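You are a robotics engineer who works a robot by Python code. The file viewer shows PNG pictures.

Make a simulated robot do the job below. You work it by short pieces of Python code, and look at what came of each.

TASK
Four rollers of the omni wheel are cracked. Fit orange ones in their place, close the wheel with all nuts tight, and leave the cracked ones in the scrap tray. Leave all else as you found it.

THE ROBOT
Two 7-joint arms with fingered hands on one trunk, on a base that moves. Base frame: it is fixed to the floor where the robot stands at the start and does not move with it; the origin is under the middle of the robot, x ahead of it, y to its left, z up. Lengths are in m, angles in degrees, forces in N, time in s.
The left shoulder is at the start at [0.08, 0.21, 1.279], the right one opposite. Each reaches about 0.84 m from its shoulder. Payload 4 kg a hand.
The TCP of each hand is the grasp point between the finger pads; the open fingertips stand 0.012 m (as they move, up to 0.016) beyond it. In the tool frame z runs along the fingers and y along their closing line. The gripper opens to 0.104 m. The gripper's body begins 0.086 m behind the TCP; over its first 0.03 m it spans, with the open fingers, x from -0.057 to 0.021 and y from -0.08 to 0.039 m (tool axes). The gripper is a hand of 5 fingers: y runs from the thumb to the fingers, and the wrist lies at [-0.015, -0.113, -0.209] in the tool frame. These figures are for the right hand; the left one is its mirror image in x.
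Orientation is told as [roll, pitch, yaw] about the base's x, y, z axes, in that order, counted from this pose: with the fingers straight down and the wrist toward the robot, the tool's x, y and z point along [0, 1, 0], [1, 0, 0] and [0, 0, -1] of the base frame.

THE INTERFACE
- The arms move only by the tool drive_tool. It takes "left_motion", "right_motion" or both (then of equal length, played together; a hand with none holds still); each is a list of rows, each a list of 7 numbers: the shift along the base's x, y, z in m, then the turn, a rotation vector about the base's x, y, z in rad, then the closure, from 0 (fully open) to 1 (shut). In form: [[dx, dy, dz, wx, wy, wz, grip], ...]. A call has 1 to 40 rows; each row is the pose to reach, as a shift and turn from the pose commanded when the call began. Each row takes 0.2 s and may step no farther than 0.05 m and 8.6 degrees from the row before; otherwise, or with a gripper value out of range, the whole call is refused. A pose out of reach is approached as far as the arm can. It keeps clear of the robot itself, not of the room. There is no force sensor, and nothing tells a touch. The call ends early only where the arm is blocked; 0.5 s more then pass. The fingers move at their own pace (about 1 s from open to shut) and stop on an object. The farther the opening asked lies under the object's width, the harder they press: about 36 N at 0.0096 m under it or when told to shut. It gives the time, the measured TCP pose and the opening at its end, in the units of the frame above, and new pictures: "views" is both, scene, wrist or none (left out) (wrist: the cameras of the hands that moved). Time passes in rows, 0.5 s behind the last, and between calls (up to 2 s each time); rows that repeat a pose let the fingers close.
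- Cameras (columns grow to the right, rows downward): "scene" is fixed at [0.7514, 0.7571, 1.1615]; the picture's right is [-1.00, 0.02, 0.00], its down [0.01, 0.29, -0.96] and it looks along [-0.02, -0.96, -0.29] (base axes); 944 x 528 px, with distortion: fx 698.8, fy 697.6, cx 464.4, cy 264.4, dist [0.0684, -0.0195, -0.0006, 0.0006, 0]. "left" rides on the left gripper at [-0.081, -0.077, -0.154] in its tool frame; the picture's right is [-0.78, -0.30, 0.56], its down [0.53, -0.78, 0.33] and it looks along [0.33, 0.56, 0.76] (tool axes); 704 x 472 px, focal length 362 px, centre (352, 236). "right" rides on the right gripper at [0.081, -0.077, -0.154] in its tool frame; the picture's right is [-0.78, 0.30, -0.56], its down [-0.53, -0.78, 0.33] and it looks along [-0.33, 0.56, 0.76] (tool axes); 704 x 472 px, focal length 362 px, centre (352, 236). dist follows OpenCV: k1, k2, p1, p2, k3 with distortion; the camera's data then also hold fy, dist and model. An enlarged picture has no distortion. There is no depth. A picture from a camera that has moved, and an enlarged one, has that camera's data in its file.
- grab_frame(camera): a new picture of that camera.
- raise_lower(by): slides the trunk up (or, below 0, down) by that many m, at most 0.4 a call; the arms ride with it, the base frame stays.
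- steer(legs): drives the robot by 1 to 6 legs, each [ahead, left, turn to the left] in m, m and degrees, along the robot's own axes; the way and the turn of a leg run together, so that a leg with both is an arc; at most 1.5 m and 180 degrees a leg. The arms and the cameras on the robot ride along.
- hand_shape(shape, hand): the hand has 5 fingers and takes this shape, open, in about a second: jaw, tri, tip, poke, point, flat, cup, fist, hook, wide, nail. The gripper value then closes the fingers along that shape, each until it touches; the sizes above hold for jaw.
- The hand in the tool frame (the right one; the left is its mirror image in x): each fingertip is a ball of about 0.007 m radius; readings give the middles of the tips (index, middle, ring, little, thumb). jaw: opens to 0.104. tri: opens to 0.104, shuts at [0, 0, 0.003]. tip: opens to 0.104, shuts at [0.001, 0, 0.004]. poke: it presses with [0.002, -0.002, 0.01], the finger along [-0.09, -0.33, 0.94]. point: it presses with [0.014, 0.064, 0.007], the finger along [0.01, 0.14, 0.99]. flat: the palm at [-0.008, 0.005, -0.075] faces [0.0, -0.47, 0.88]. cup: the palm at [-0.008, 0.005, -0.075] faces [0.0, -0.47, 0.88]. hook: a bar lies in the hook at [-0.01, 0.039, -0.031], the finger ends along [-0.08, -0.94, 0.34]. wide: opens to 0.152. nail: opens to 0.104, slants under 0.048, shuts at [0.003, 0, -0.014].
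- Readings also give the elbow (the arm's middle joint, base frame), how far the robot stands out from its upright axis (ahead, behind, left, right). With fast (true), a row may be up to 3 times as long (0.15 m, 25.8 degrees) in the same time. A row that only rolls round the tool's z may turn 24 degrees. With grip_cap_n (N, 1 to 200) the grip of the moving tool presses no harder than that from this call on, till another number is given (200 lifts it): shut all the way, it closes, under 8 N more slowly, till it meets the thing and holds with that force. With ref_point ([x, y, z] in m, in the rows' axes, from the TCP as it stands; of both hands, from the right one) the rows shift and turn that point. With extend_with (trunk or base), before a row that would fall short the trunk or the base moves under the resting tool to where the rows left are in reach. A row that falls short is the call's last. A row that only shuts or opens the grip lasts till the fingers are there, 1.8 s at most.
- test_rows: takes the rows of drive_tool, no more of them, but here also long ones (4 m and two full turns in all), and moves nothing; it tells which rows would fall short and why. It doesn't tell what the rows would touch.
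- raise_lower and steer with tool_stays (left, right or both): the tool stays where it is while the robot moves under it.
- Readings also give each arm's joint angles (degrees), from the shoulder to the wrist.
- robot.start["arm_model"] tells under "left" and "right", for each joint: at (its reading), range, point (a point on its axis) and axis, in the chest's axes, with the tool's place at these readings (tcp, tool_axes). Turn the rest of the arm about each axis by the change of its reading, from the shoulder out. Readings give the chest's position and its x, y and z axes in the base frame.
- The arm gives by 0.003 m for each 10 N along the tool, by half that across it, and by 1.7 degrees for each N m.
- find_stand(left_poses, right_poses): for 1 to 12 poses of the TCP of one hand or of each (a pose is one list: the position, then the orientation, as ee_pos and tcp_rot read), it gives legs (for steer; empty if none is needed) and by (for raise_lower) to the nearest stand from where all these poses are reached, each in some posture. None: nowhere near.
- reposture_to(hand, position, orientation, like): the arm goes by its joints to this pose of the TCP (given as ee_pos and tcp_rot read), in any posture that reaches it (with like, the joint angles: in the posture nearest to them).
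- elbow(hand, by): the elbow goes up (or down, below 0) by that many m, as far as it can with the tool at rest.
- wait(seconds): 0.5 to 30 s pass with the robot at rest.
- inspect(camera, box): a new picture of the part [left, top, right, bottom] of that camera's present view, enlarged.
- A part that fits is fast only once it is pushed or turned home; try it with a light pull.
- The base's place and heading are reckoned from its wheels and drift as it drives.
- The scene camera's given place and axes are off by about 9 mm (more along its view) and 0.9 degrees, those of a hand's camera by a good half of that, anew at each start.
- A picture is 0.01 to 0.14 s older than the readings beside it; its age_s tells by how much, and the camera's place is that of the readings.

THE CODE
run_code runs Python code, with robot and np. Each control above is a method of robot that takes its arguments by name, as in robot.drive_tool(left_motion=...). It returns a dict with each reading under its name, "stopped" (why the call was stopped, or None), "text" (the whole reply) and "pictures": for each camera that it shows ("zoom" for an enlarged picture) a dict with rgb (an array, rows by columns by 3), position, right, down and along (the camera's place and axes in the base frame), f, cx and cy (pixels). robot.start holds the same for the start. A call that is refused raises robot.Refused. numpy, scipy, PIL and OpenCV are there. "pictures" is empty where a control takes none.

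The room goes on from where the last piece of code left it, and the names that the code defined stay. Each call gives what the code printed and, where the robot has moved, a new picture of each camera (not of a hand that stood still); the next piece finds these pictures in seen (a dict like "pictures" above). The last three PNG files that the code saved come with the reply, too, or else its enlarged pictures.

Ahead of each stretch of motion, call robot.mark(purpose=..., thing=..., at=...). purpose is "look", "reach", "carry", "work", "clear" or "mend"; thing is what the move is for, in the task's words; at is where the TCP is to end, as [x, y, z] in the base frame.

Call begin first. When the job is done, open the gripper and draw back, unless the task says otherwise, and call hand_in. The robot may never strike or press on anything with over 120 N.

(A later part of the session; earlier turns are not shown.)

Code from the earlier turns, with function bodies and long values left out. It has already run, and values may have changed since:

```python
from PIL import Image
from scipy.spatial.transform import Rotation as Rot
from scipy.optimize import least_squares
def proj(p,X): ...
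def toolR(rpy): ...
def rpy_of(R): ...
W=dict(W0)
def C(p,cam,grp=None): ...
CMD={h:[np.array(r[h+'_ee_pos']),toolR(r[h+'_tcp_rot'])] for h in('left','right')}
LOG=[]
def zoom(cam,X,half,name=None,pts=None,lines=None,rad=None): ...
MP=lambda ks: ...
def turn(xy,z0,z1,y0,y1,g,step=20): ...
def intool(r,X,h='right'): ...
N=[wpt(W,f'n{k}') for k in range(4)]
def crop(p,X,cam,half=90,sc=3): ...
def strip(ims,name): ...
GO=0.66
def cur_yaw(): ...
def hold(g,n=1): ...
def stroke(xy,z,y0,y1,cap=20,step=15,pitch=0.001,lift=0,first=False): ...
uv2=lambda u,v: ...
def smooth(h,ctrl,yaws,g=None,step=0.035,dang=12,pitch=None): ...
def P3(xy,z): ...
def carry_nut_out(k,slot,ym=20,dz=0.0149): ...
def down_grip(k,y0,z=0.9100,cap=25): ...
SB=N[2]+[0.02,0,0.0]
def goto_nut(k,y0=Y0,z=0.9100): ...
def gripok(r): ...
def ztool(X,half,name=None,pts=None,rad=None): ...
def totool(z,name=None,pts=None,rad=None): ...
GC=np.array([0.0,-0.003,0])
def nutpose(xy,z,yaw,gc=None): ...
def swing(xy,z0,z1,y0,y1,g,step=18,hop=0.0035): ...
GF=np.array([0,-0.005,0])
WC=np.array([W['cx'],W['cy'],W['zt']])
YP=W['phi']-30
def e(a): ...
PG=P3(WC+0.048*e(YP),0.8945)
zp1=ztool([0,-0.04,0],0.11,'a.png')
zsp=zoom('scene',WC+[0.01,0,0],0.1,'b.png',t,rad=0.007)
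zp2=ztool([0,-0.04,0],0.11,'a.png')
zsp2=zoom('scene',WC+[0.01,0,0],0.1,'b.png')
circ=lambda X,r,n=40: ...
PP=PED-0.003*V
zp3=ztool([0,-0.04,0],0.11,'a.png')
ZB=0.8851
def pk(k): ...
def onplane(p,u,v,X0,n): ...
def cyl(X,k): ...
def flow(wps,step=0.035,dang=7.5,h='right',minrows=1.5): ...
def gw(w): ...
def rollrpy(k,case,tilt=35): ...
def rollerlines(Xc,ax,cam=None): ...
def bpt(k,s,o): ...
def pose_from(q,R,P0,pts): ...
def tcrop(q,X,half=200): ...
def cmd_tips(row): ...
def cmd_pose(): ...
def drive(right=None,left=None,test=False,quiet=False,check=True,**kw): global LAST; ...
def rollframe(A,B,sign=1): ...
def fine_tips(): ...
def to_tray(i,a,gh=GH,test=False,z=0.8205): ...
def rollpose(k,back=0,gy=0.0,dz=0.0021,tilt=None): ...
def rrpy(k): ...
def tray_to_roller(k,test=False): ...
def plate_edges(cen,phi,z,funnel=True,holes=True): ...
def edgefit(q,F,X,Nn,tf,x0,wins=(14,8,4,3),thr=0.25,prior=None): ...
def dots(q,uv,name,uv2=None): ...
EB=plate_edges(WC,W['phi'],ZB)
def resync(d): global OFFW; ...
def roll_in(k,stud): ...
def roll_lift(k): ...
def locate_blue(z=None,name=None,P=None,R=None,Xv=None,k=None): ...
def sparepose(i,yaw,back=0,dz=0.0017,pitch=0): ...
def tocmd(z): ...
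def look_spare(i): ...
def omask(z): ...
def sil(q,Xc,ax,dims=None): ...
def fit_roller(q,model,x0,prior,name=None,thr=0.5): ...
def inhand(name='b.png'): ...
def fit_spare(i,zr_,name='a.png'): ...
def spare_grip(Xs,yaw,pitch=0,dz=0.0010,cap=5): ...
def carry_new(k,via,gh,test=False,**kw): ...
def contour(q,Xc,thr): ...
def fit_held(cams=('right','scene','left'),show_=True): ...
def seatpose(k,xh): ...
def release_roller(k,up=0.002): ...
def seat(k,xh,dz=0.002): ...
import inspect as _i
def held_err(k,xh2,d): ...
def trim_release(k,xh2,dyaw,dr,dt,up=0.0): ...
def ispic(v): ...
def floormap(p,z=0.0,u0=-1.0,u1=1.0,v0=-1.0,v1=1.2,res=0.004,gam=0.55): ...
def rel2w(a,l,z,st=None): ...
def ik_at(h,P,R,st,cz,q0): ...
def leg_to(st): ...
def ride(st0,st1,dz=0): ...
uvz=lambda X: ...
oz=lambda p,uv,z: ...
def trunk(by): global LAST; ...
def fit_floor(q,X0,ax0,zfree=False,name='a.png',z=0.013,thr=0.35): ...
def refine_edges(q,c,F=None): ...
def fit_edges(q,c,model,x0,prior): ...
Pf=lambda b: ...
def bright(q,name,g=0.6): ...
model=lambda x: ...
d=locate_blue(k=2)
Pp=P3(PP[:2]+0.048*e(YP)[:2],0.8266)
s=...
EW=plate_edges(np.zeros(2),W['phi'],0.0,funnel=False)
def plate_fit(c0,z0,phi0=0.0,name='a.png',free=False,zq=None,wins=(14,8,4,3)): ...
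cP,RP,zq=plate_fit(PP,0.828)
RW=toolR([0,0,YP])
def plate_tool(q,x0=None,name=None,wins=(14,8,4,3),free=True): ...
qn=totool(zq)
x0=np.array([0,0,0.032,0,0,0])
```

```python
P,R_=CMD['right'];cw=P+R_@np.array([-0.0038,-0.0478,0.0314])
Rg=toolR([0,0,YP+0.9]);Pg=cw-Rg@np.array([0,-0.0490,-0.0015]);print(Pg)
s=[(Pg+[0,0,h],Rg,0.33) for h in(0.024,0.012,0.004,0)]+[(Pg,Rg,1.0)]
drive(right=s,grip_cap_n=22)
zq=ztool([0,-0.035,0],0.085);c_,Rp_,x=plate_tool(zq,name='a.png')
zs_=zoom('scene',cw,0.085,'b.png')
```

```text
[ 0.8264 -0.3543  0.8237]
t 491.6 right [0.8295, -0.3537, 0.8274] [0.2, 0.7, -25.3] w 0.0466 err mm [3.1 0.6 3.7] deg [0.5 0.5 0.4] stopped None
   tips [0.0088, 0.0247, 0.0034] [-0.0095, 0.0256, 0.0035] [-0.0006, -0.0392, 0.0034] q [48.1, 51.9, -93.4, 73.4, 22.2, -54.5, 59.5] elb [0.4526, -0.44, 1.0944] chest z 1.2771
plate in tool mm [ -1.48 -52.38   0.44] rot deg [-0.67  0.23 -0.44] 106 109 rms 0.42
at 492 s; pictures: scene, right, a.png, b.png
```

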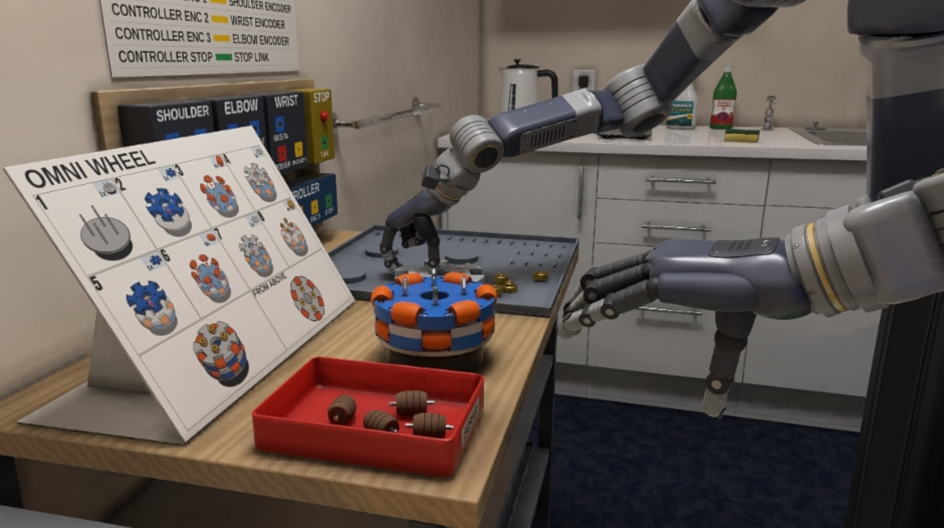

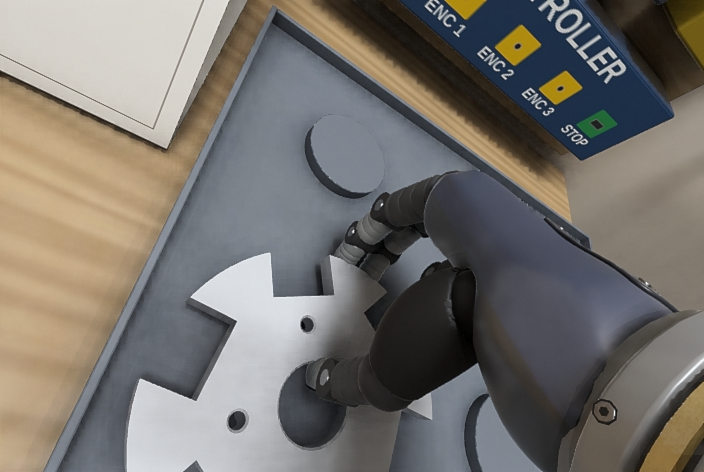

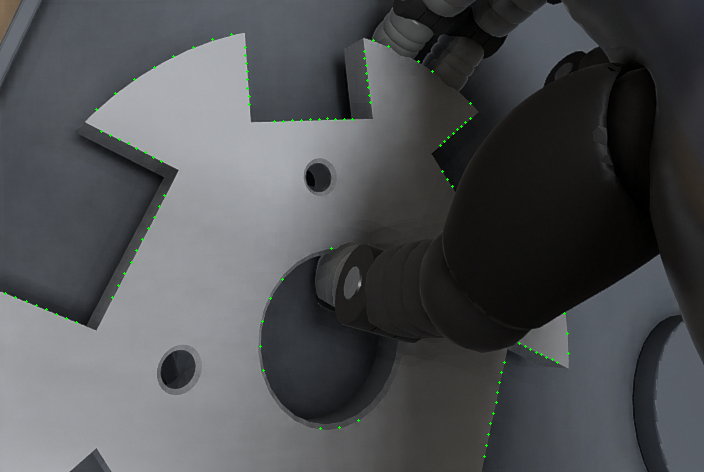

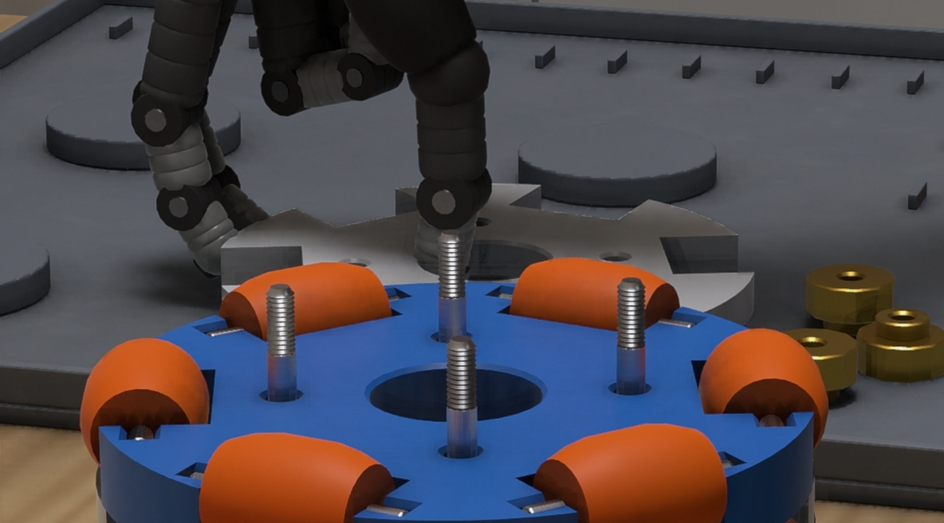

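```python
robot.mark(purpose='carry',thing='top plate',at=list(map(float,PG)))
P,R_=CMD['right']
drive(right=[(P+[0,0,h],R_,1.0) for h in(0.003,0.006,0.011)])
zq=ztool([0,-0.035,0],0.085);c_,Rp_,x=plate_tool(zq,x0=x,name='a.png')
```

```text
t 492.7 right [0.8304, -0.3545, 0.8356] [0.1, 0.1, -25.4] w 0.0436 err mm [ 4.  -0.2  0.9] deg [0.1 0.  0.3] stopped None
   tips [0.009, 0.0259, 0.004] [-0.0094, 0.0263, 0.0042] [-0.0009, -0.0383, 0.0025] q [48.8, 52.1, -93.2, 75.1, 21.6, -55.5, 59.6] elb [0.449, -0.4423, 1.0936] chest z 1.2768
plate in tool mm [ -1.51 -51.89   0.8 ] rot deg [-0.69  0.   -0.56] 100 106 rms 0.40
at 493 s; pictures: scene, right, a.png
```

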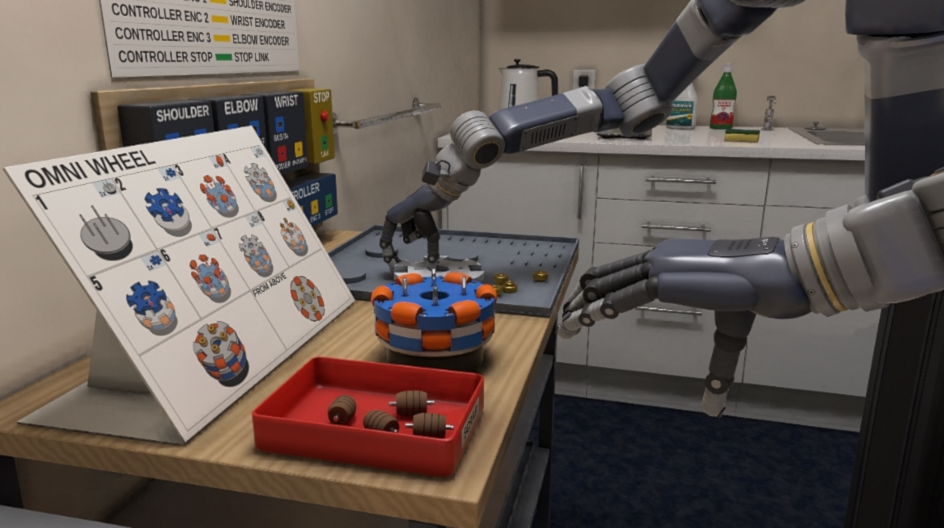

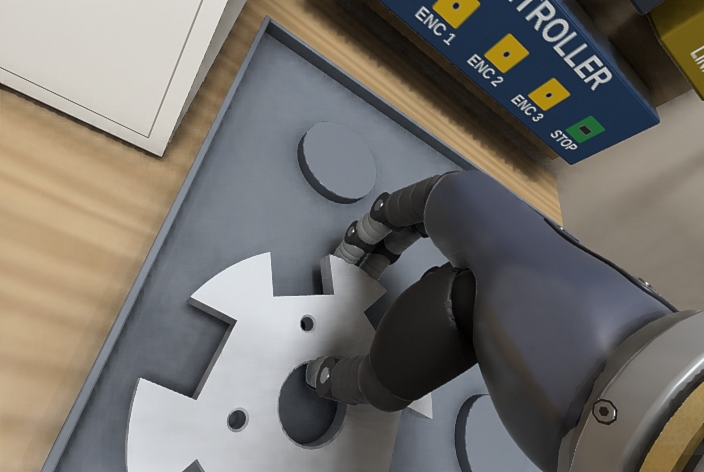

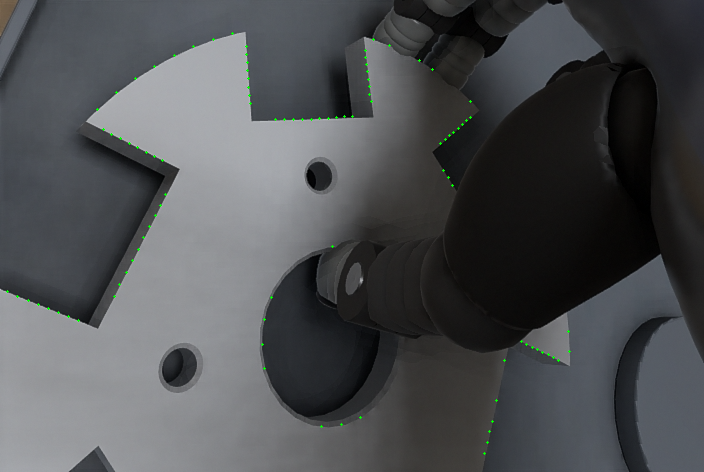

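```python
BIAS=Rot.from_rotvec(np.radians([0.15,0.3,0.45])).as_matrix()
def plate_hand(ztop,c_,Rp_,dxy=(0,0)):
    Rh=(BIAS.T@Rp_).T;return P3(WC[:2]+np.array(dxy),ztop)-Rh@c_,Rh
Ph,Rh=plate_hand(0.9245,c_,Rp_);ah=rpy_of(Rh);print(Ph,ah)
P,R_=CMD['right'];a0=rpy_of(R_)
s=flow([(P+[0,0.008,0.035],a0,1.0),(np.array([P[0],-0.255,0.925]),(a0+ah)/2,1.0),(np.array([Ph[0],-0.15,0.936]),ah,1.0),(Ph+[0,-0.006,0.007],ah,1.0),(Ph,ah,1.0)],step=0.028)
drive(right=s)
zq=ztool([0,-0.04,0],0.09);c_,Rp_,x=plate_tool(zq,x0=x,name='a.png')
zs_=zoom('scene',WC+[0,0,0.01],0.085,'b.png');zl_=zoom('left',WC+[0,0,0.01],0.085,'c.png')
```

```text
[ 0.8257 -0.0743  0.9245] [  0.2883   0.8454 -27.6613]
t 496.9 right [0.8279, -0.0748, 0.9242] [0.3, 1.1, -27.1] w 0.0434 err mm [ 2.2 -0.5 -0.3] deg [0.1 0.2 0.6] stopped None
   tips [0.009, 0.0259, 0.004] [-0.0085, 0.027, 0.0044] [-0.0019, -0.0372, 0.0026] q [3.8, 59.0, -80.9, 76.8, 21.9, -88.8, 87.7] elb [0.5858, -0.3097, 1.1225] chest z 1.2782
plate in tool mm [ -3.37 -51.71   0.78] rot deg [-0.62  0.43 -2.06] 88 93 rms 0.36
at 497 s; pictures: scene, right, a.png, b.png, c.png
```

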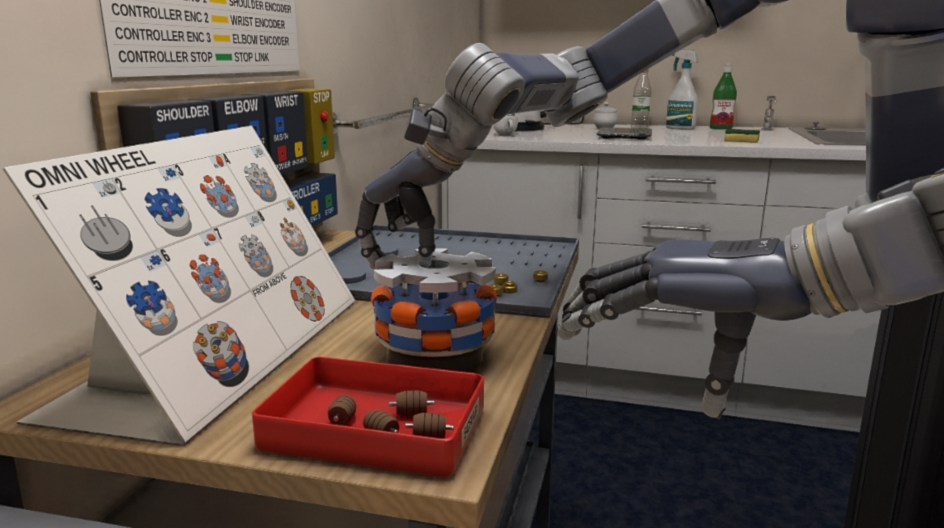

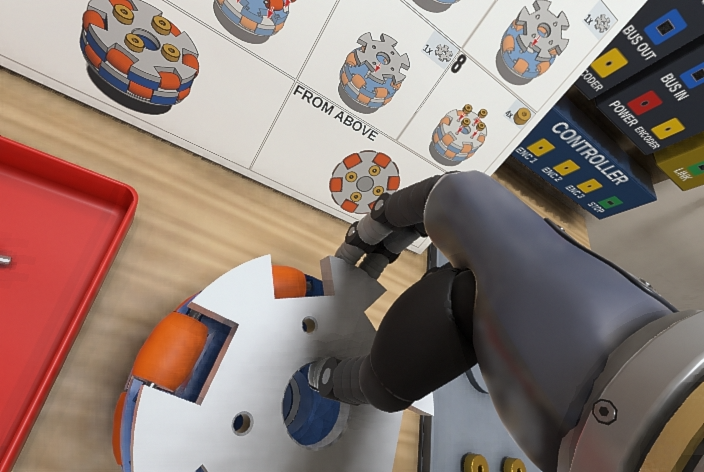

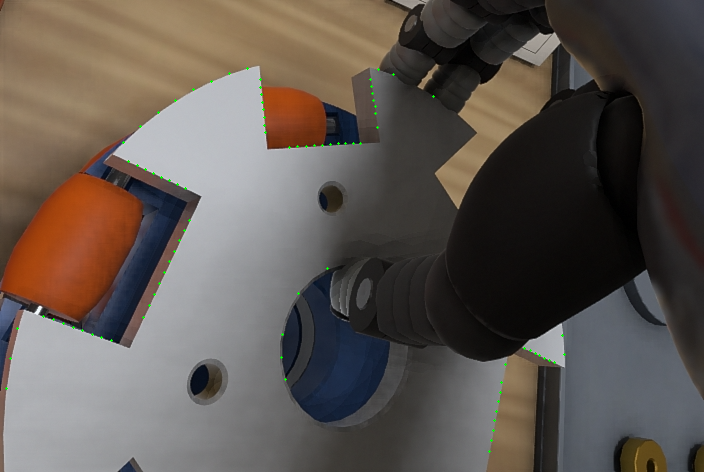

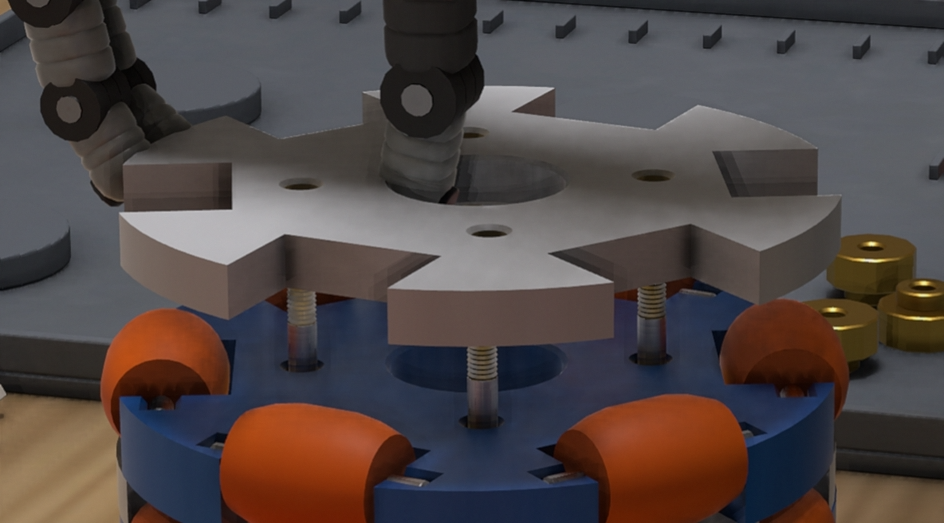

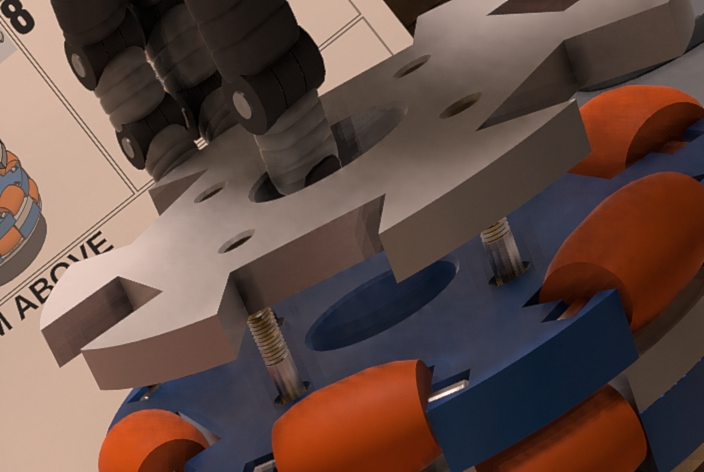

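```python
qs,ql=C(zs_,'scene'),C(zl_,'left')
NX=lambda z:np.array([P3(N[k][:2],z) for k in range(4)])
print(proj(qs,NX(ZB)),proj(ql,NX(ZB)))
# camera offsets from the blue plate's own edges
def cam_off(q,x0=(0,0),name=None):
    im=np.asarray(q['rgb']).astype(float);F=im[...,2]-0.5*im[...,0]
    tf=lambda x,X:X+x[0]*np.array(q['right'])+x[1]*np.array(q['down'])
    x,ni,n,rms,uv=edgefit(q,F,*EB,tf,np.array(x0,float),wins=(10,6,3),prior=np.array([.003,.003]))
    if name:dots(q,uv,name)
    print('cam off',x*1000,ni,n,rms);q2=dict(q);q2['position']=np.array(q['position'])-tf(x,np.zeros(3));return q2
def off_from(q,X,uv):
    s=least_squares(lambda x:(proj(q,X+x[0]*np.array(q['right'])+x[1]*np.array(q['down']))-uv).ravel(),[0,0],x_scale=1e-3);x=s.x
    print('off mm',x*1000,'res',s.fun.round(1));q2=dict(q);q2['position']=np.array(q['position'])-x[0]*np.array(q['right'])-x[1]*np.array(q['down']);return q2
qs2=off_from(qs,NX(ZB)[:3],np.array([(302,365),(482,422),(651,358)]));ql2=off_from(ql,NX(ZB)[1:3],np.array([(293,398),(510,272)]))
hs=np.array([(299.5,184),(488.5,231),(652,176),(470,133)]);hl=np.array([(208,194),(237,241),(461,104),(412,66)])
def holes_fit(qs2,hs,ql2,hl,z0):
    Hm=NX(0)-P3(WC[:2],0);tf=lambda x:Hm@Rot.from_rotvec(x[3:]*10).as_matrix().T+P3(WC[:2],z0)+x[:3]
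    s=least_squares(lambda x:np.r_[(proj(qs2,tf(x))-hs)[:3].ravel(),(proj(ql2,tf(x))-hl).ravel()],np.zeros(6),x_scale=1e-3);x=s.x
    print('plate off mm',(x[:3]*1000).round(2),'rot',np.degrees(x[3:]*10).round(2),s.fun.round(1));return x
xw=holes_fit(qs2,hs,ql2,hl,0.9245)
P,R_=CMD['right'];print('from hand cam',((P+R_@c_-P3(WC[:2],0.9245))*1000).round(2),np.degrees(Rot.from_matrix(R_@BIAS.T@Rp_).as_rotvec()).round(2))
```

```text
[[302.431  366.4741]
 [482.9151 422.0127]
 [650.5143 358.5541]
 [471.5232 307.5746]] [[272.3156 333.7066]
 [298.4251 398.4878]
 [516.0043 278.6813]
 [468.4735 221.2939]]
off mm [-0.0604 -0.1371] res [ 0.1  0.8  0.6 -0.7 -0.8 -0.1]
off mm [-1.3534 -0.8694] res [-0.1 -3.1  0.1  2.9]
plate off mm [-0.35 -1.65 -0.45] rot [ 0.37 -0.05  1.83] [ 0.6  0.  -0.1 -0.6 -0.4 -1.6  1.6 -1.1  0.2  1.   0.6  1.3 -1.5  0.8]
from hand cam [-0.7  -1.73  0.  ] [ 0.42 -0.13  1.49]
at 497 s; pictures: none, as the robot has not moved
```

```python
P,R_=CMD['right'];cw=P+R_@c_
Rc=Rot.from_rotvec(np.radians([-0.35,0.1,-1.7])).as_matrix();Rn=Rc@R_;Pn=cw+np.array([0.0005,0.0017,0.0002])-Rn@c_
s=[(Pn+[0,0,h],Rn,1.0) for h in(-0.001,-0.003,-0.0045,-0.0065,-0.0085)]
drive(right=s)
zq=ztool([0,-0.04,0],0.09);c_,Rp_,x=plate_tool(zq,x0=x,name='a.png')
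zs_=zoom('scene',WC+[0,0,0.01],0.085,'b.png');zl_=zoom('left',WC+[0,0,0.01],0.085,'c.png')
```

```text
t 498.1 right [0.8281, -0.0753, 0.9169] [0.0, 0.7, -28.8] w 0.0433 err mm [ 2.6 -1.3  0.6] deg [ 0.  -0.1  0.6] stopped None
   tips [0.009, 0.0259, 0.004] [-0.0088, 0.0259, 0.0034] [-0.0009, -0.0388, 0.003] q [2.8, 58.4, -80.8, 75.3, 21.0, -89.1, 89.1] elb [0.5844, -0.3032, 1.1174] chest z 1.2782
plate in tool mm [ -2.71 -51.72   0.74] rot deg [-0.55  0.25 -1.6 ] 92 98 rms 0.39
at 498 s; pictures: scene, right, a.png, b.png, c.png
```

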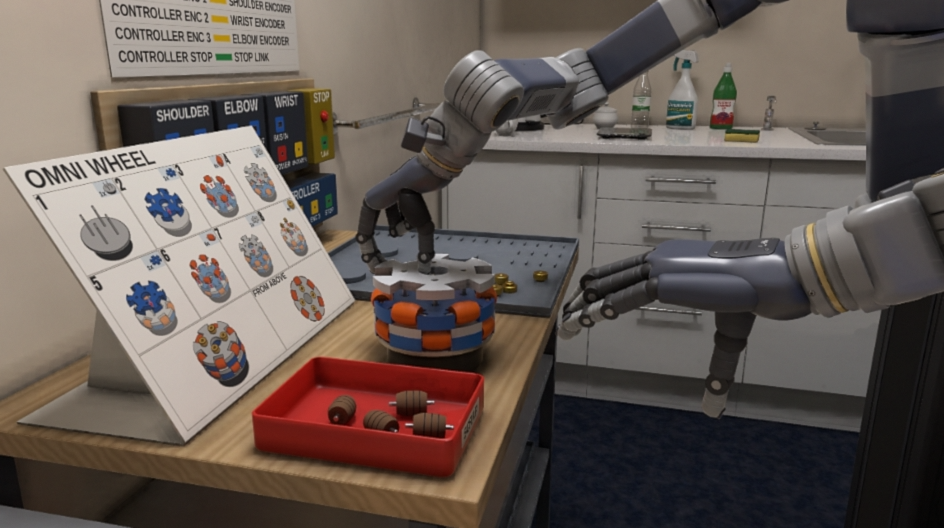

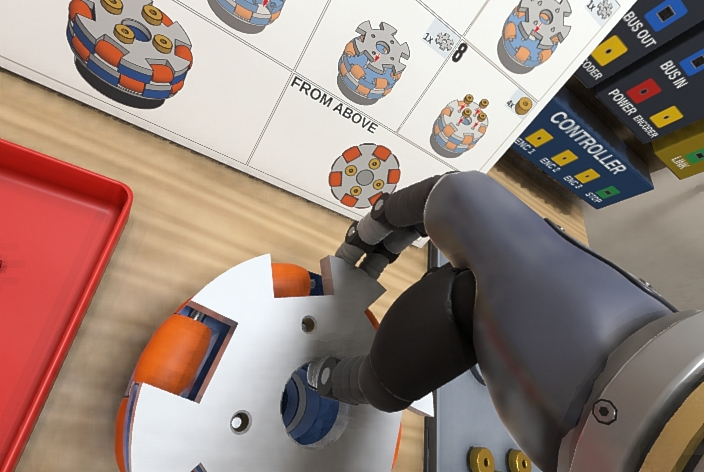

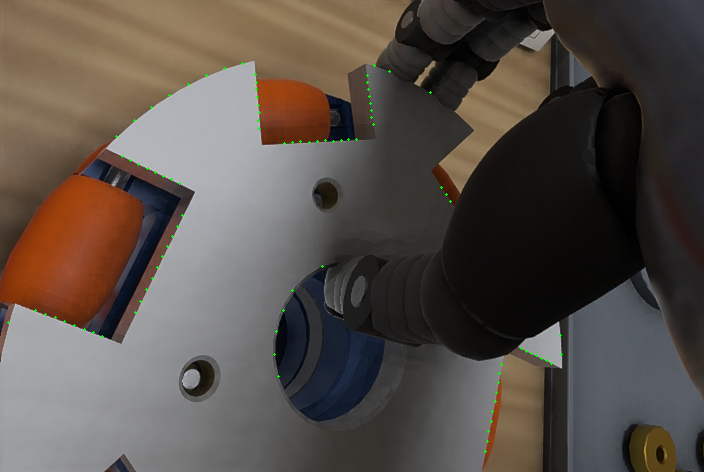

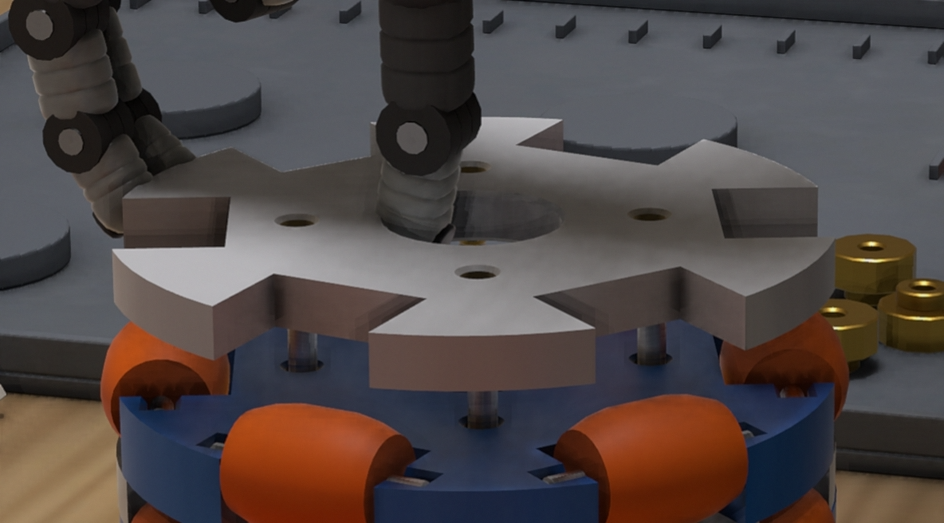

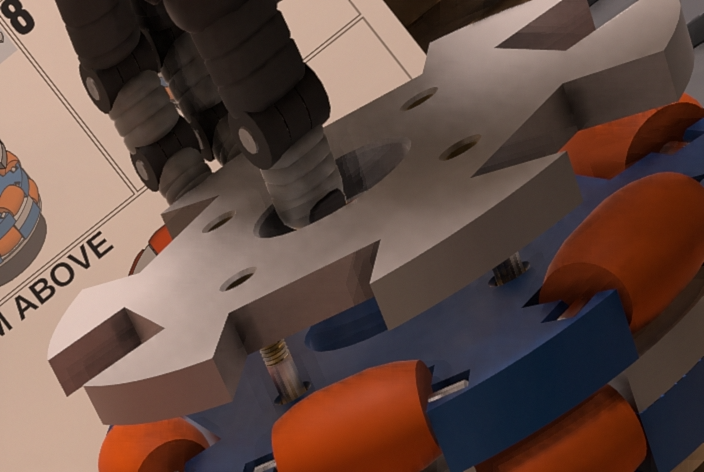

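```python
P,R_=CMD['right'];Pn=P+[-0.0006,0,0]
s=[(Pn+[0,0,-h],R_,1.0) for h in(0.003,0.007,0.011,0.015,0.018,0.0203)]
drive(right=s)
zq=ztool([0,-0.04,0],0.09);c_,Rp_,x=plate_tool(zq,x0=x,name='a.png')
zs_=zoom('scene',WC,0.085,'b.png');zl_=zoom('left',WC,0.085,'c.png')
```

```text
t 499.6 right [0.8283, -0.0744, 0.897] [0.0, 0.7, -28.8] w 0.0433 err mm [ 3.4 -0.4  1. ] deg [ 0.  -0.1  0.6] stopped None
   tips [0.009, 0.0259, 0.004] [-0.0088, 0.0259, 0.0034] [-0.0009, -0.0388, 0.003] q [2.5, 56.4, -81.7, 73.3, 19.2, -86.7, 89.9] elb [0.5796, -0.3013, 1.1085] chest z 1.2782
plate in tool mm [ -2.84 -51.89   0.36] rot deg [-0.5   0.28 -1.73] 97 104 rms 0.33
at 500 s; pictures: scene, right, a.png, b.png, c.png
```

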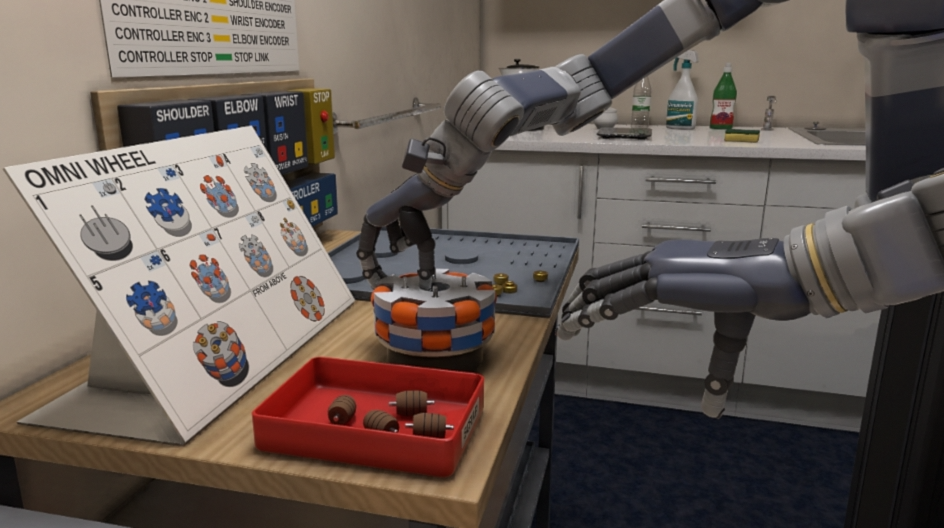

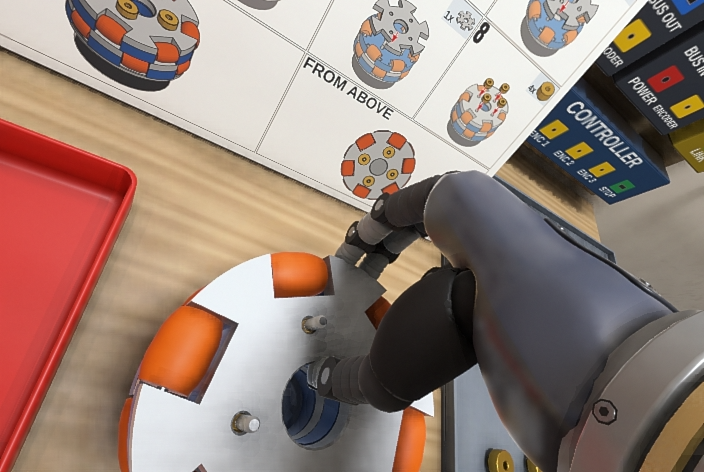

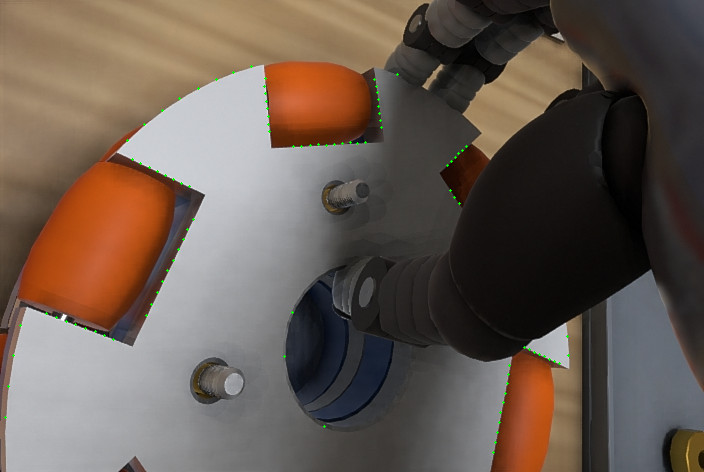

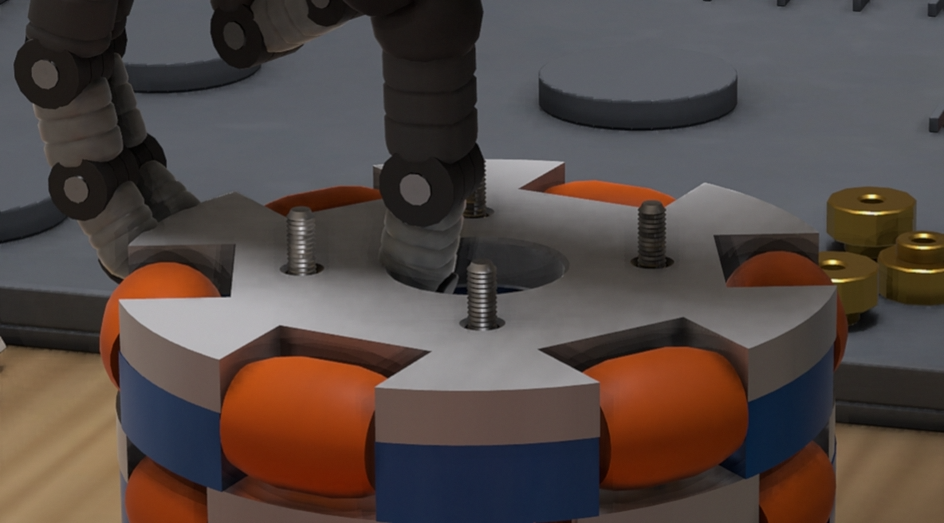

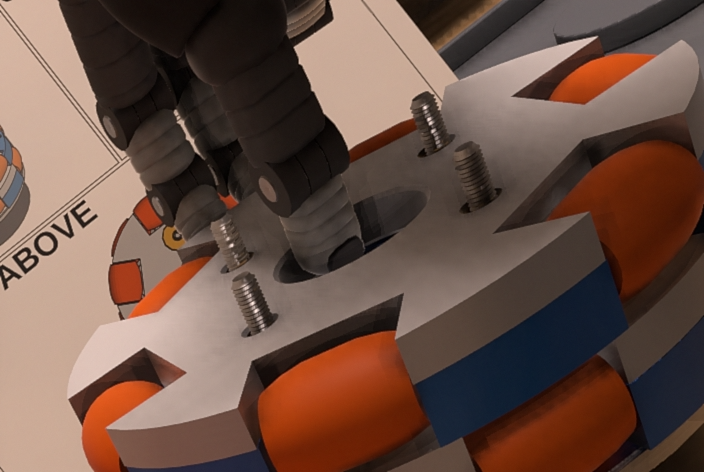

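```python
print(GO,GC,GF,SB,N)
zs_=zoom('scene',np.array([0.655,-0.31,0.815]),0.07,'a.png')
```

```text
0.66 [ 0.    -0.003  0.   ] [ 0.    -0.005  0.   ] [ 0.7631 -0.0537  0.9107] [array([ 0.8149, -0.0494,  0.9107]), array([ 0.7768, -0.0157,  0.9107]), array([ 0.7431, -0.0537,  0.9107]), array([ 0.7811, -0.0875,  0.9107])]
at 500 s; pictures: a.png
```

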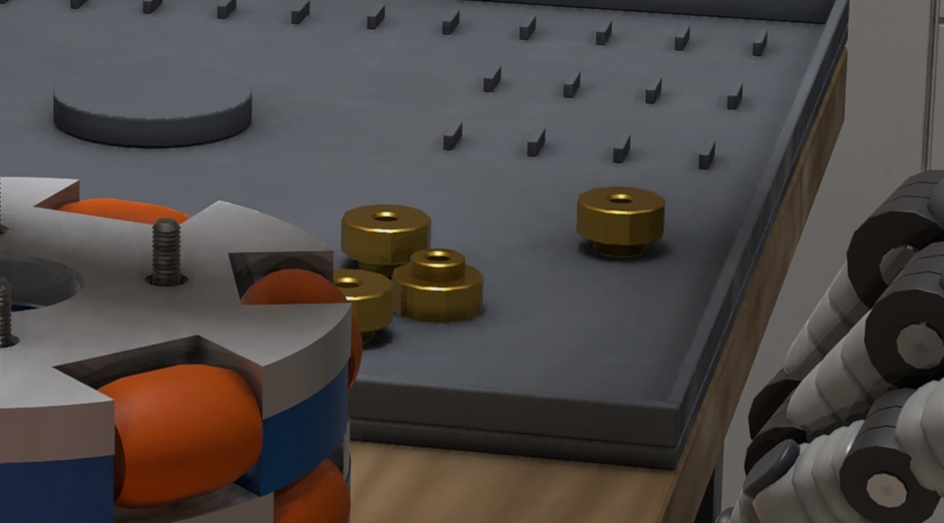

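```python
for i,r in enumerate(LOG[:64]):
    print(i,r['time'],np.round(r['right_ee_pos'],4),r['right_tcp_rot'],r['right_grip_width'],(np.array(r['right_fingertips'])[[0,1,4]]*1000).round(1).tolist())
```

```text
0 7.4 [ 0.6886 -0.1593  0.9912] [0.0, 0.1, -27.6] 0.0721 [[7.4, 44.0, 3.8], [-8.9, 44.2, 4.0], [0.6, -44.9, 3.2]]
1 9.3 [ 0.7421 -0.051   0.9342] [-0.2, 0.0, -70.0] 0.0332 [[7.9, 23.7, 4.0], [-8.9, 24.9, 3.9], [-0.1, -23.6, 2.7]]
2 11.7 [ 0.7427 -0.0544  0.9085] [-0.2, 0.0, -69.9] 0.0176 [[9.4, 13.1, 4.4], [-8.6, 12.2, 3.4], [-0.2, -19.1, 2.5]]
3 14.7 [ 0.7442 -0.0533  0.9116] [-0.3, -0.3, 20.4] 0.0121 [[10.8, 11.9, 4.9], [-8.6, 12.2, 3.4], [0.3, -17.6, 3.5]]
4 18.2 [ 0.7417 -0.0523  0.9119] [-0.1, -0.3, 140.1] 0.0126 [[8.9, 11.9, 3.5], [-8.6, 12.2, 3.4], [-1.4, -18.4, 3.6]]
5 23.6 [ 0.7422 -0.0542  0.9113] [0.2, 0.0, -69.7] 0.0158 [[8.9, 11.9, 3.5], [-9.8, 10.9, 3.7], [0.6, -20.1, 3.2]]
6 27.9 [ 0.7419 -0.0511  0.9139] [-0.4, -0.6, 140.0] 0.0116 [[5.3, 13.2, 4.0], [-11.2, 11.2, 4.1], [-4.1, -16.9, 2.2]]
7 33.0 [ 0.7419 -0.0548  0.9107] [0.1, -0.4, -69.9] 0.0172 [[9.5, 12.4, 3.7], [-7.8, 11.4, 4.5], [0.2, -21.0, 2.6]]
8 37.6 [ 0.7431 -0.0504  0.9139] [-0.8, -0.2, 139.9] 0.0125 [[10.2, 12.9, 3.4], [-9.6, 10.3, 5.2], [-1.2, -18.9, 3.2]]
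9 42.7 [ 0.7419 -0.055   0.9124] [-0.1, -0.3, -69.9] 0.0209 [[9.1, 15.2, 4.4], [-8.8, 12.0, 3.5], [-0.1, -22.3, 3.3]]
10 46.3 [ 0.7429 -0.051   0.9122] [-0.4, -0.3, 139.9] 0.0164 [[8.1, 13.8, 3.9], [-9.1, 11.3, 3.0], [-0.6, -18.0, 1.3]]
11 52.1 [ 0.7427 -0.0544  0.9114] [0.1, -0.1, -100.1] 0.0172 [[9.0, 12.1, 2.9], [-8.6, 12.8, 3.7], [-0.7, -20.7, 3.4]]
12 56.0 [ 0.7409 -0.0511  0.9133] [-0.1, 0.0, 140.1] 0.0123 [[7.9, 12.1, 4.9], [-10.1, 10.8, 4.4], [-0.1, -19.2, 1.7]]
13 62.4 [ 0.743  -0.0529  0.9132] [0.1, 0.1, -99.8] 0.0164 [[9.0, 11.9, 3.6], [-10.9, 12.5, 3.3], [1.1, -19.8, 2.9]]
14 66.2 [ 0.7421 -0.053   0.9149] [-0.2, 0.0, 140.3] 0.016 [[8.1, 13.6, 3.9], [-9.2, 12.1, 3.1], [-1.6, -16.9, 2.0]]
15 72.8 [ 0.7433 -0.0556  0.9137] [0.1, 0.1, -99.9] 0.0152 [[9.0, 11.3, 3.2], [-9.2, 10.4, 4.2], [-0.4, -20.7, 2.3]]
16 76.9 [ 0.741  -0.0525  0.9187] [0.0, -0.2, 140.4] 0.0141 [[9.0, 11.3, 3.2], [-9.2, 10.4, 4.2], [-1.1, -19.0, 2.2]]
17 81.2 [ 0.6955 -0.2753  0.8188] [-0.2, -0.2, 20.0] 0.0142 [[9.0, 11.3, 3.2], [-7.7, 9.4, 4.0], [-1.8, -19.7, 1.8]]
18 86.3 [ 0.7804 -0.0889  0.9301] [0.2, -0.4, -112.0] 0.0349 [[7.6, 24.9, 4.2], [-9.4, 25.2, 3.6], [-0.8, -25.0, 3.1]]
19 88.8 [ 0.7796 -0.0893  0.9117] [0.3, -0.3, -111.8] 0.0126 [[9.1, 8.1, 3.3], [-10.4, 11.3, 4.1], [0.2, -20.9, 2.5]]
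20 93.5 [ 0.7791 -0.086   0.9117] [-0.1, 0.0, 146.5] 0.0115 [[7.1, 11.1, 3.7], [-9.5, 11.0, 4.2], [-1.0, -18.7, 2.0]]
21 99.6 [ 0.781  -0.0888  0.9102] [0.0, -0.3, -112.0] 0.0162 [[9.2, 11.6, 4.9], [-8.4, 10.6, 2.2], [-0.1, -20.8, 2.6]]
22 103.5 [ 0.7799 -0.0849  0.9129] [-0.3, 0.0, 146.4] 0.0116 [[7.7, 13.1, 5.4], [-8.9, 11.2, 4.6], [1.6, -19.2, 2.7]]
23 109.4 [ 0.7805 -0.089   0.913 ] [0.3, -0.2, -112.1] 0.0172 [[9.3, 9.8, 3.8], [-9.0, 12.0, 3.3], [1.1, -20.9, 3.3]]
24 113.4 [ 0.7773 -0.0853  0.9141] [0.2, -0.4, 146.0] 0.0128 [[9.3, 9.8, 3.8], [-9.1, 12.8, 4.8], [-1.9, -20.0, 2.0]]
25 120.2 [ 0.7804 -0.0904  0.9132] [0.1, -0.3, -111.9] 0.0139 [[9.6, 10.2, 3.6], [-8.8, 9.3, 4.1], [0.8, -21.6, 2.5]]
26 124.2 [ 0.7782 -0.0846  0.9155] [-0.3, -0.2, 146.3] 0.0121 [[8.9, 10.9, 4.3], [-7.7, 10.9, 4.4], [0.3, -19.9, 2.9]]
27 130.1 [ 0.7796 -0.0899  0.9134] [0.1, -0.1, -112.0] 0.0201 [[9.9, 11.5, 4.0], [-9.1, 13.9, 4.3], [0.0, -24.0, 2.5]]
28 134.0 [ 0.7796 -0.0863  0.9129] [-0.1, 0.1, 146.6] 0.014 [[9.6, 11.2, 3.9], [-8.8, 12.1, 4.5], [-1.1, -17.9, 2.7]]
29 140.4 [ 0.779  -0.0893  0.914 ] [-0.1, 0.0, -111.9] 0.0143 [[10.3, 9.8, 3.3], [-8.2, 11.5, 3.5], [0.1, -21.1, 3.3]]
30 144.5 [ 0.7789 -0.0852  0.9165] [-0.1, 0.0, 146.5] 0.013 [[6.2, 11.2, 4.1], [-8.2, 11.5, 3.5], [1.9, -19.6, 2.5]]
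31 149.6 [ 0.6782 -0.333   0.8211] [0.0, 0.2, 20.1] 0.0128 [[9.5, 9.9, 4.5], [-8.2, 11.5, 3.5], [-0.3, -20.2, 3.3]]
32 155.4 [ 0.8143 -0.0511  0.9307] [0.3, -0.2, -112.0] 0.034 [[8.3, 23.8, 4.8], [-9.5, 24.1, 4.5], [0.3, -26.2, 2.8]]
33 158.4 [ 0.8153 -0.0507  0.9121] [0.0, 0.0, -112.0] 0.0141 [[8.5, 9.5, 4.4], [-7.6, 12.3, 4.7], [1.6, -19.3, 3.3]]
34 163.0 [ 0.8135 -0.0497  0.9119] [0.0, -0.3, 143.4] 0.0129 [[9.9, 10.5, 3.6], [-15.4, 10.2, 3.4], [3.2, -16.3, 1.8]]
35 169.2 [ 0.8143 -0.0521  0.9131] [-0.1, -0.1, -101.9] 0.0152 [[9.9, 10.5, 3.6], [-8.1, 11.5, 2.6], [0.1, -20.7, 3.3]]
36 172.4 [ 0.8149 -0.046   0.914 ] [-0.4, -0.1, 116.3] 0.0144 [[9.6, 11.4, 3.5], [-9.3, 12.4, 4.0], [0.6, -18.4, 2.3]]
37 178.5 [ 0.814  -0.0518  0.9132] [0.2, -0.2, -101.8] 0.0146 [[8.8, 10.1, 4.4], [-9.3, 11.1, 4.2], [0.0, -20.7, 2.9]]
38 181.7 [ 0.8136 -0.0454  0.9143] [-0.4, -0.3, 116.3] 0.0135 [[9.3, 9.7, 4.1], [-9.3, 11.1, 4.2], [-0.2, -18.9, 3.3]]
39 187.6 [ 0.814  -0.0518  0.9129] [0.0, -0.4, -101.9] 0.0165 [[9.1, 11.0, 4.1], [-8.8, 10.8, 3.1], [-0.1, -21.3, 1.9]]
40 190.8 [ 0.8154 -0.0457  0.9148] [-0.2, -0.1, 116.2] 0.0151 [[8.5, 12.4, 4.0], [-9.1, 11.9, 4.4], [-0.3, -17.9, 1.6]]
41 196.5 [ 0.8147 -0.0505  0.9145] [0.1, 0.0, -102.0] 0.0148 [[9.1, 10.8, 3.7], [-7.9, 12.5, 3.7], [0.1, -21.3, 2.7]]
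42 199.7 [ 0.813  -0.0479  0.9153] [-0.3, -0.2, 116.1] 0.0142 [[8.4, 12.3, 4.0], [-7.8, 12.5, 4.1], [-0.6, -18.8, 2.4]]
43 205.8 [ 0.8147 -0.0515  0.9149] [-0.1, -0.2, -101.9] 0.017 [[7.6, 11.2, 4.3], [-7.5, 11.0, 4.1], [0.0, -21.1, 2.3]]
44 209.1 [ 0.8146 -0.0456  0.9158] [0.0, -0.2, 116.4] 0.0143 [[9.1, 10.6, 3.9], [-7.9, 11.8, 4.3], [-1.0, -19.2, 3.2]]
45 215.0 [ 0.8144 -0.0513  0.9146] [-0.1, -0.4, -101.7] 0.0141 [[9.1, 10.0, 3.9], [-7.9, 11.3, 3.9], [-0.8, -21.4, 3.0]]
46 218.4 [ 0.8137 -0.0468  0.9185] [-0.3, -0.2, 116.3] 0.0121 [[9.6, 12.3, 4.6], [-10.2, 11.1, 4.7], [-1.4, -19.2, 2.4]]
47 223.6 [ 0.6244 -0.3164  0.8209] [0.4, 0.0, 20.1] 0.0001 [[9.9, 0.6, 2.8], [-9.3, 0.7, 3.3], [1.4, -0.8, 1.4]]
48 229.0 [ 0.7769 -0.0165  0.9325] [0.0, -0.3, -112.1] 0.0346 [[8.5, 24.8, 5.3], [-8.1, 25.0, 4.3], [0.4, -25.4, 3.1]]
49 231.2 [ 0.7752 -0.0188  0.9092] [0.0, -0.3, -112.1] 0.0158 [[9.6, 9.0, 5.2], [-8.3, 11.6, 4.1], [0.3, -22.6, 3.2]]
50 235.9 [ 0.772  -0.0209  0.9096] [0.6, -0.7, 146.2] 0.0089 [[7.7, -0.8, 2.8], [-6.8, 15.0, 5.1], [-7.1, -17.6, 1.1]]
51 241.6 [ 0.7764 -0.018   0.9095] [0.2, -0.1, -107.8] 0.0157 [[9.5, 8.9, 4.6], [-8.5, 11.2, 4.5], [0.2, -23.1, 2.6]]
52 245.7 [ 0.7738 -0.0114  0.9112] [-0.1, -0.2, 143.5] 0.0128 [[10.0, 9.5, 4.3], [-8.5, 11.2, 4.5], [0.0, -19.7, 3.1]]
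53 251.4 [ 0.7766 -0.0191  0.9106] [0.0, -0.2, -107.8] 0.0151 [[9.5, 10.6, 4.6], [-9.9, 12.4, 3.9], [0.6, -23.0, 2.8]]
54 255.4 [ 0.773  -0.0131  0.9107] [-0.5, 0.0, 143.3] 0.0119 [[9.5, 10.6, 4.6], [-9.1, 11.2, 5.1], [-0.5, -19.6, 2.8]]
55 261.3 [ 0.7758 -0.0189  0.9118] [0.1, -0.4, -107.9] 0.0176 [[8.9, 9.8, 3.9], [-8.8, 10.5, 4.1], [0.2, -22.7, 2.9]]
56 265.4 [ 0.7724 -0.0126  0.9125] [0.1, 0.0, 143.3] 0.0149 [[8.9, 9.8, 3.9], [-9.9, 10.4, 3.6], [-1.3, -21.2, 2.4]]
57 271.5 [ 0.7761 -0.0192  0.9118] [0.3, -0.3, -107.6] 0.0168 [[8.6, 8.9, 3.4], [-8.4, 9.2, 3.3], [-0.4, -23.2, 3.7]]
58 275.5 [ 0.7725 -0.0113  0.9122] [-0.3, 0.1, 143.4] 0.015 [[8.9, 10.5, 3.7], [-9.1, 10.0, 3.4], [-0.5, -21.4, 2.5]]
59 281.6 [ 0.7757 -0.0194  0.9121] [0.2, -0.1, -107.8] 0.0136 [[8.7, 8.8, 4.5], [-7.9, 10.9, 3.4], [0.5, -22.9, 2.5]]
60 285.7 [ 0.7745 -0.0135  0.9146] [0.0, 0.1, 143.2] 0.0136 [[8.7, 8.8, 4.5], [-7.9, 10.9, 3.4], [-2.1, -21.7, 3.0]]
61 286.9 [ 0.7742 -0.0146  0.9364] [0.0, -0.1, 143.2] 0.0126 [[8.7, 8.8, 4.5], [-9.1, 9.8, 3.8], [-1.2, -21.6, 3.7]]
62 291.7 [ 0.6115 -0.3452  0.818 ] [0.2, 0.0, 72.9] 0.0129 [[8.7, 8.8, 4.5], [-9.1, 9.8, 3.8], [-1.2, -21.6, 3.7]]
63 297.6 [ 0.8212 -0.0731  0.9244] [0.1, -0.3, -26.5] 0.0704 [[8.9, 41.6, 3.8], [-8.7, 42.0, 4.1], [0.2, -42.8, 3.0]]
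at 500 s; pictures: none, as the robot has not moved
```

```python
P,R_=CMD['right'];a0=rpy_of(R_)
robot.mark(purpose='clear',thing='top plate',at=list(map(float,P+[0,0,0.04])))
Po=P-0.001*R_[:,1]
s=[(Po,R_,0.33),(Po,R_,0.33),(Po+[0,0,0.006],R_,0.33),(Po+[0,0,0.018],R_,0.33)]
drive(right=s)
cP,RP,zq=plate_fit(WC,WC[2],name='a.png');print((WC-cP)*1000)
zs_=zoom('scene',WC,0.085,'b.png')
```

```text
t 500.8 right [0.8277, -0.0741, 0.914] [0.1, 0.8, -28.8] w 0.0705 err mm [ 3.7 -0.6 -0. ] deg [ 0.2 -0.1  0.6] stopped None
   tips [0.0088, 0.0417, 0.0029] [-0.0087, 0.0421, 0.0036] [-0.0004, -0.0436, 0.0027] q [2.8, 58.5, -81.4, 75.3, 21.2, -88.9, 89.7] elb [0.5866, -0.304, 1.117] chest z 1.2776
plate [ 0.7781 -0.0513  0.8958] yaw -0.91 tilt [0. 0.] 100 105 rms 0.32
[ 0.9233 -0.2412  0.1034]
at 501 s; pictures: scene, right, a.png, b.png
```

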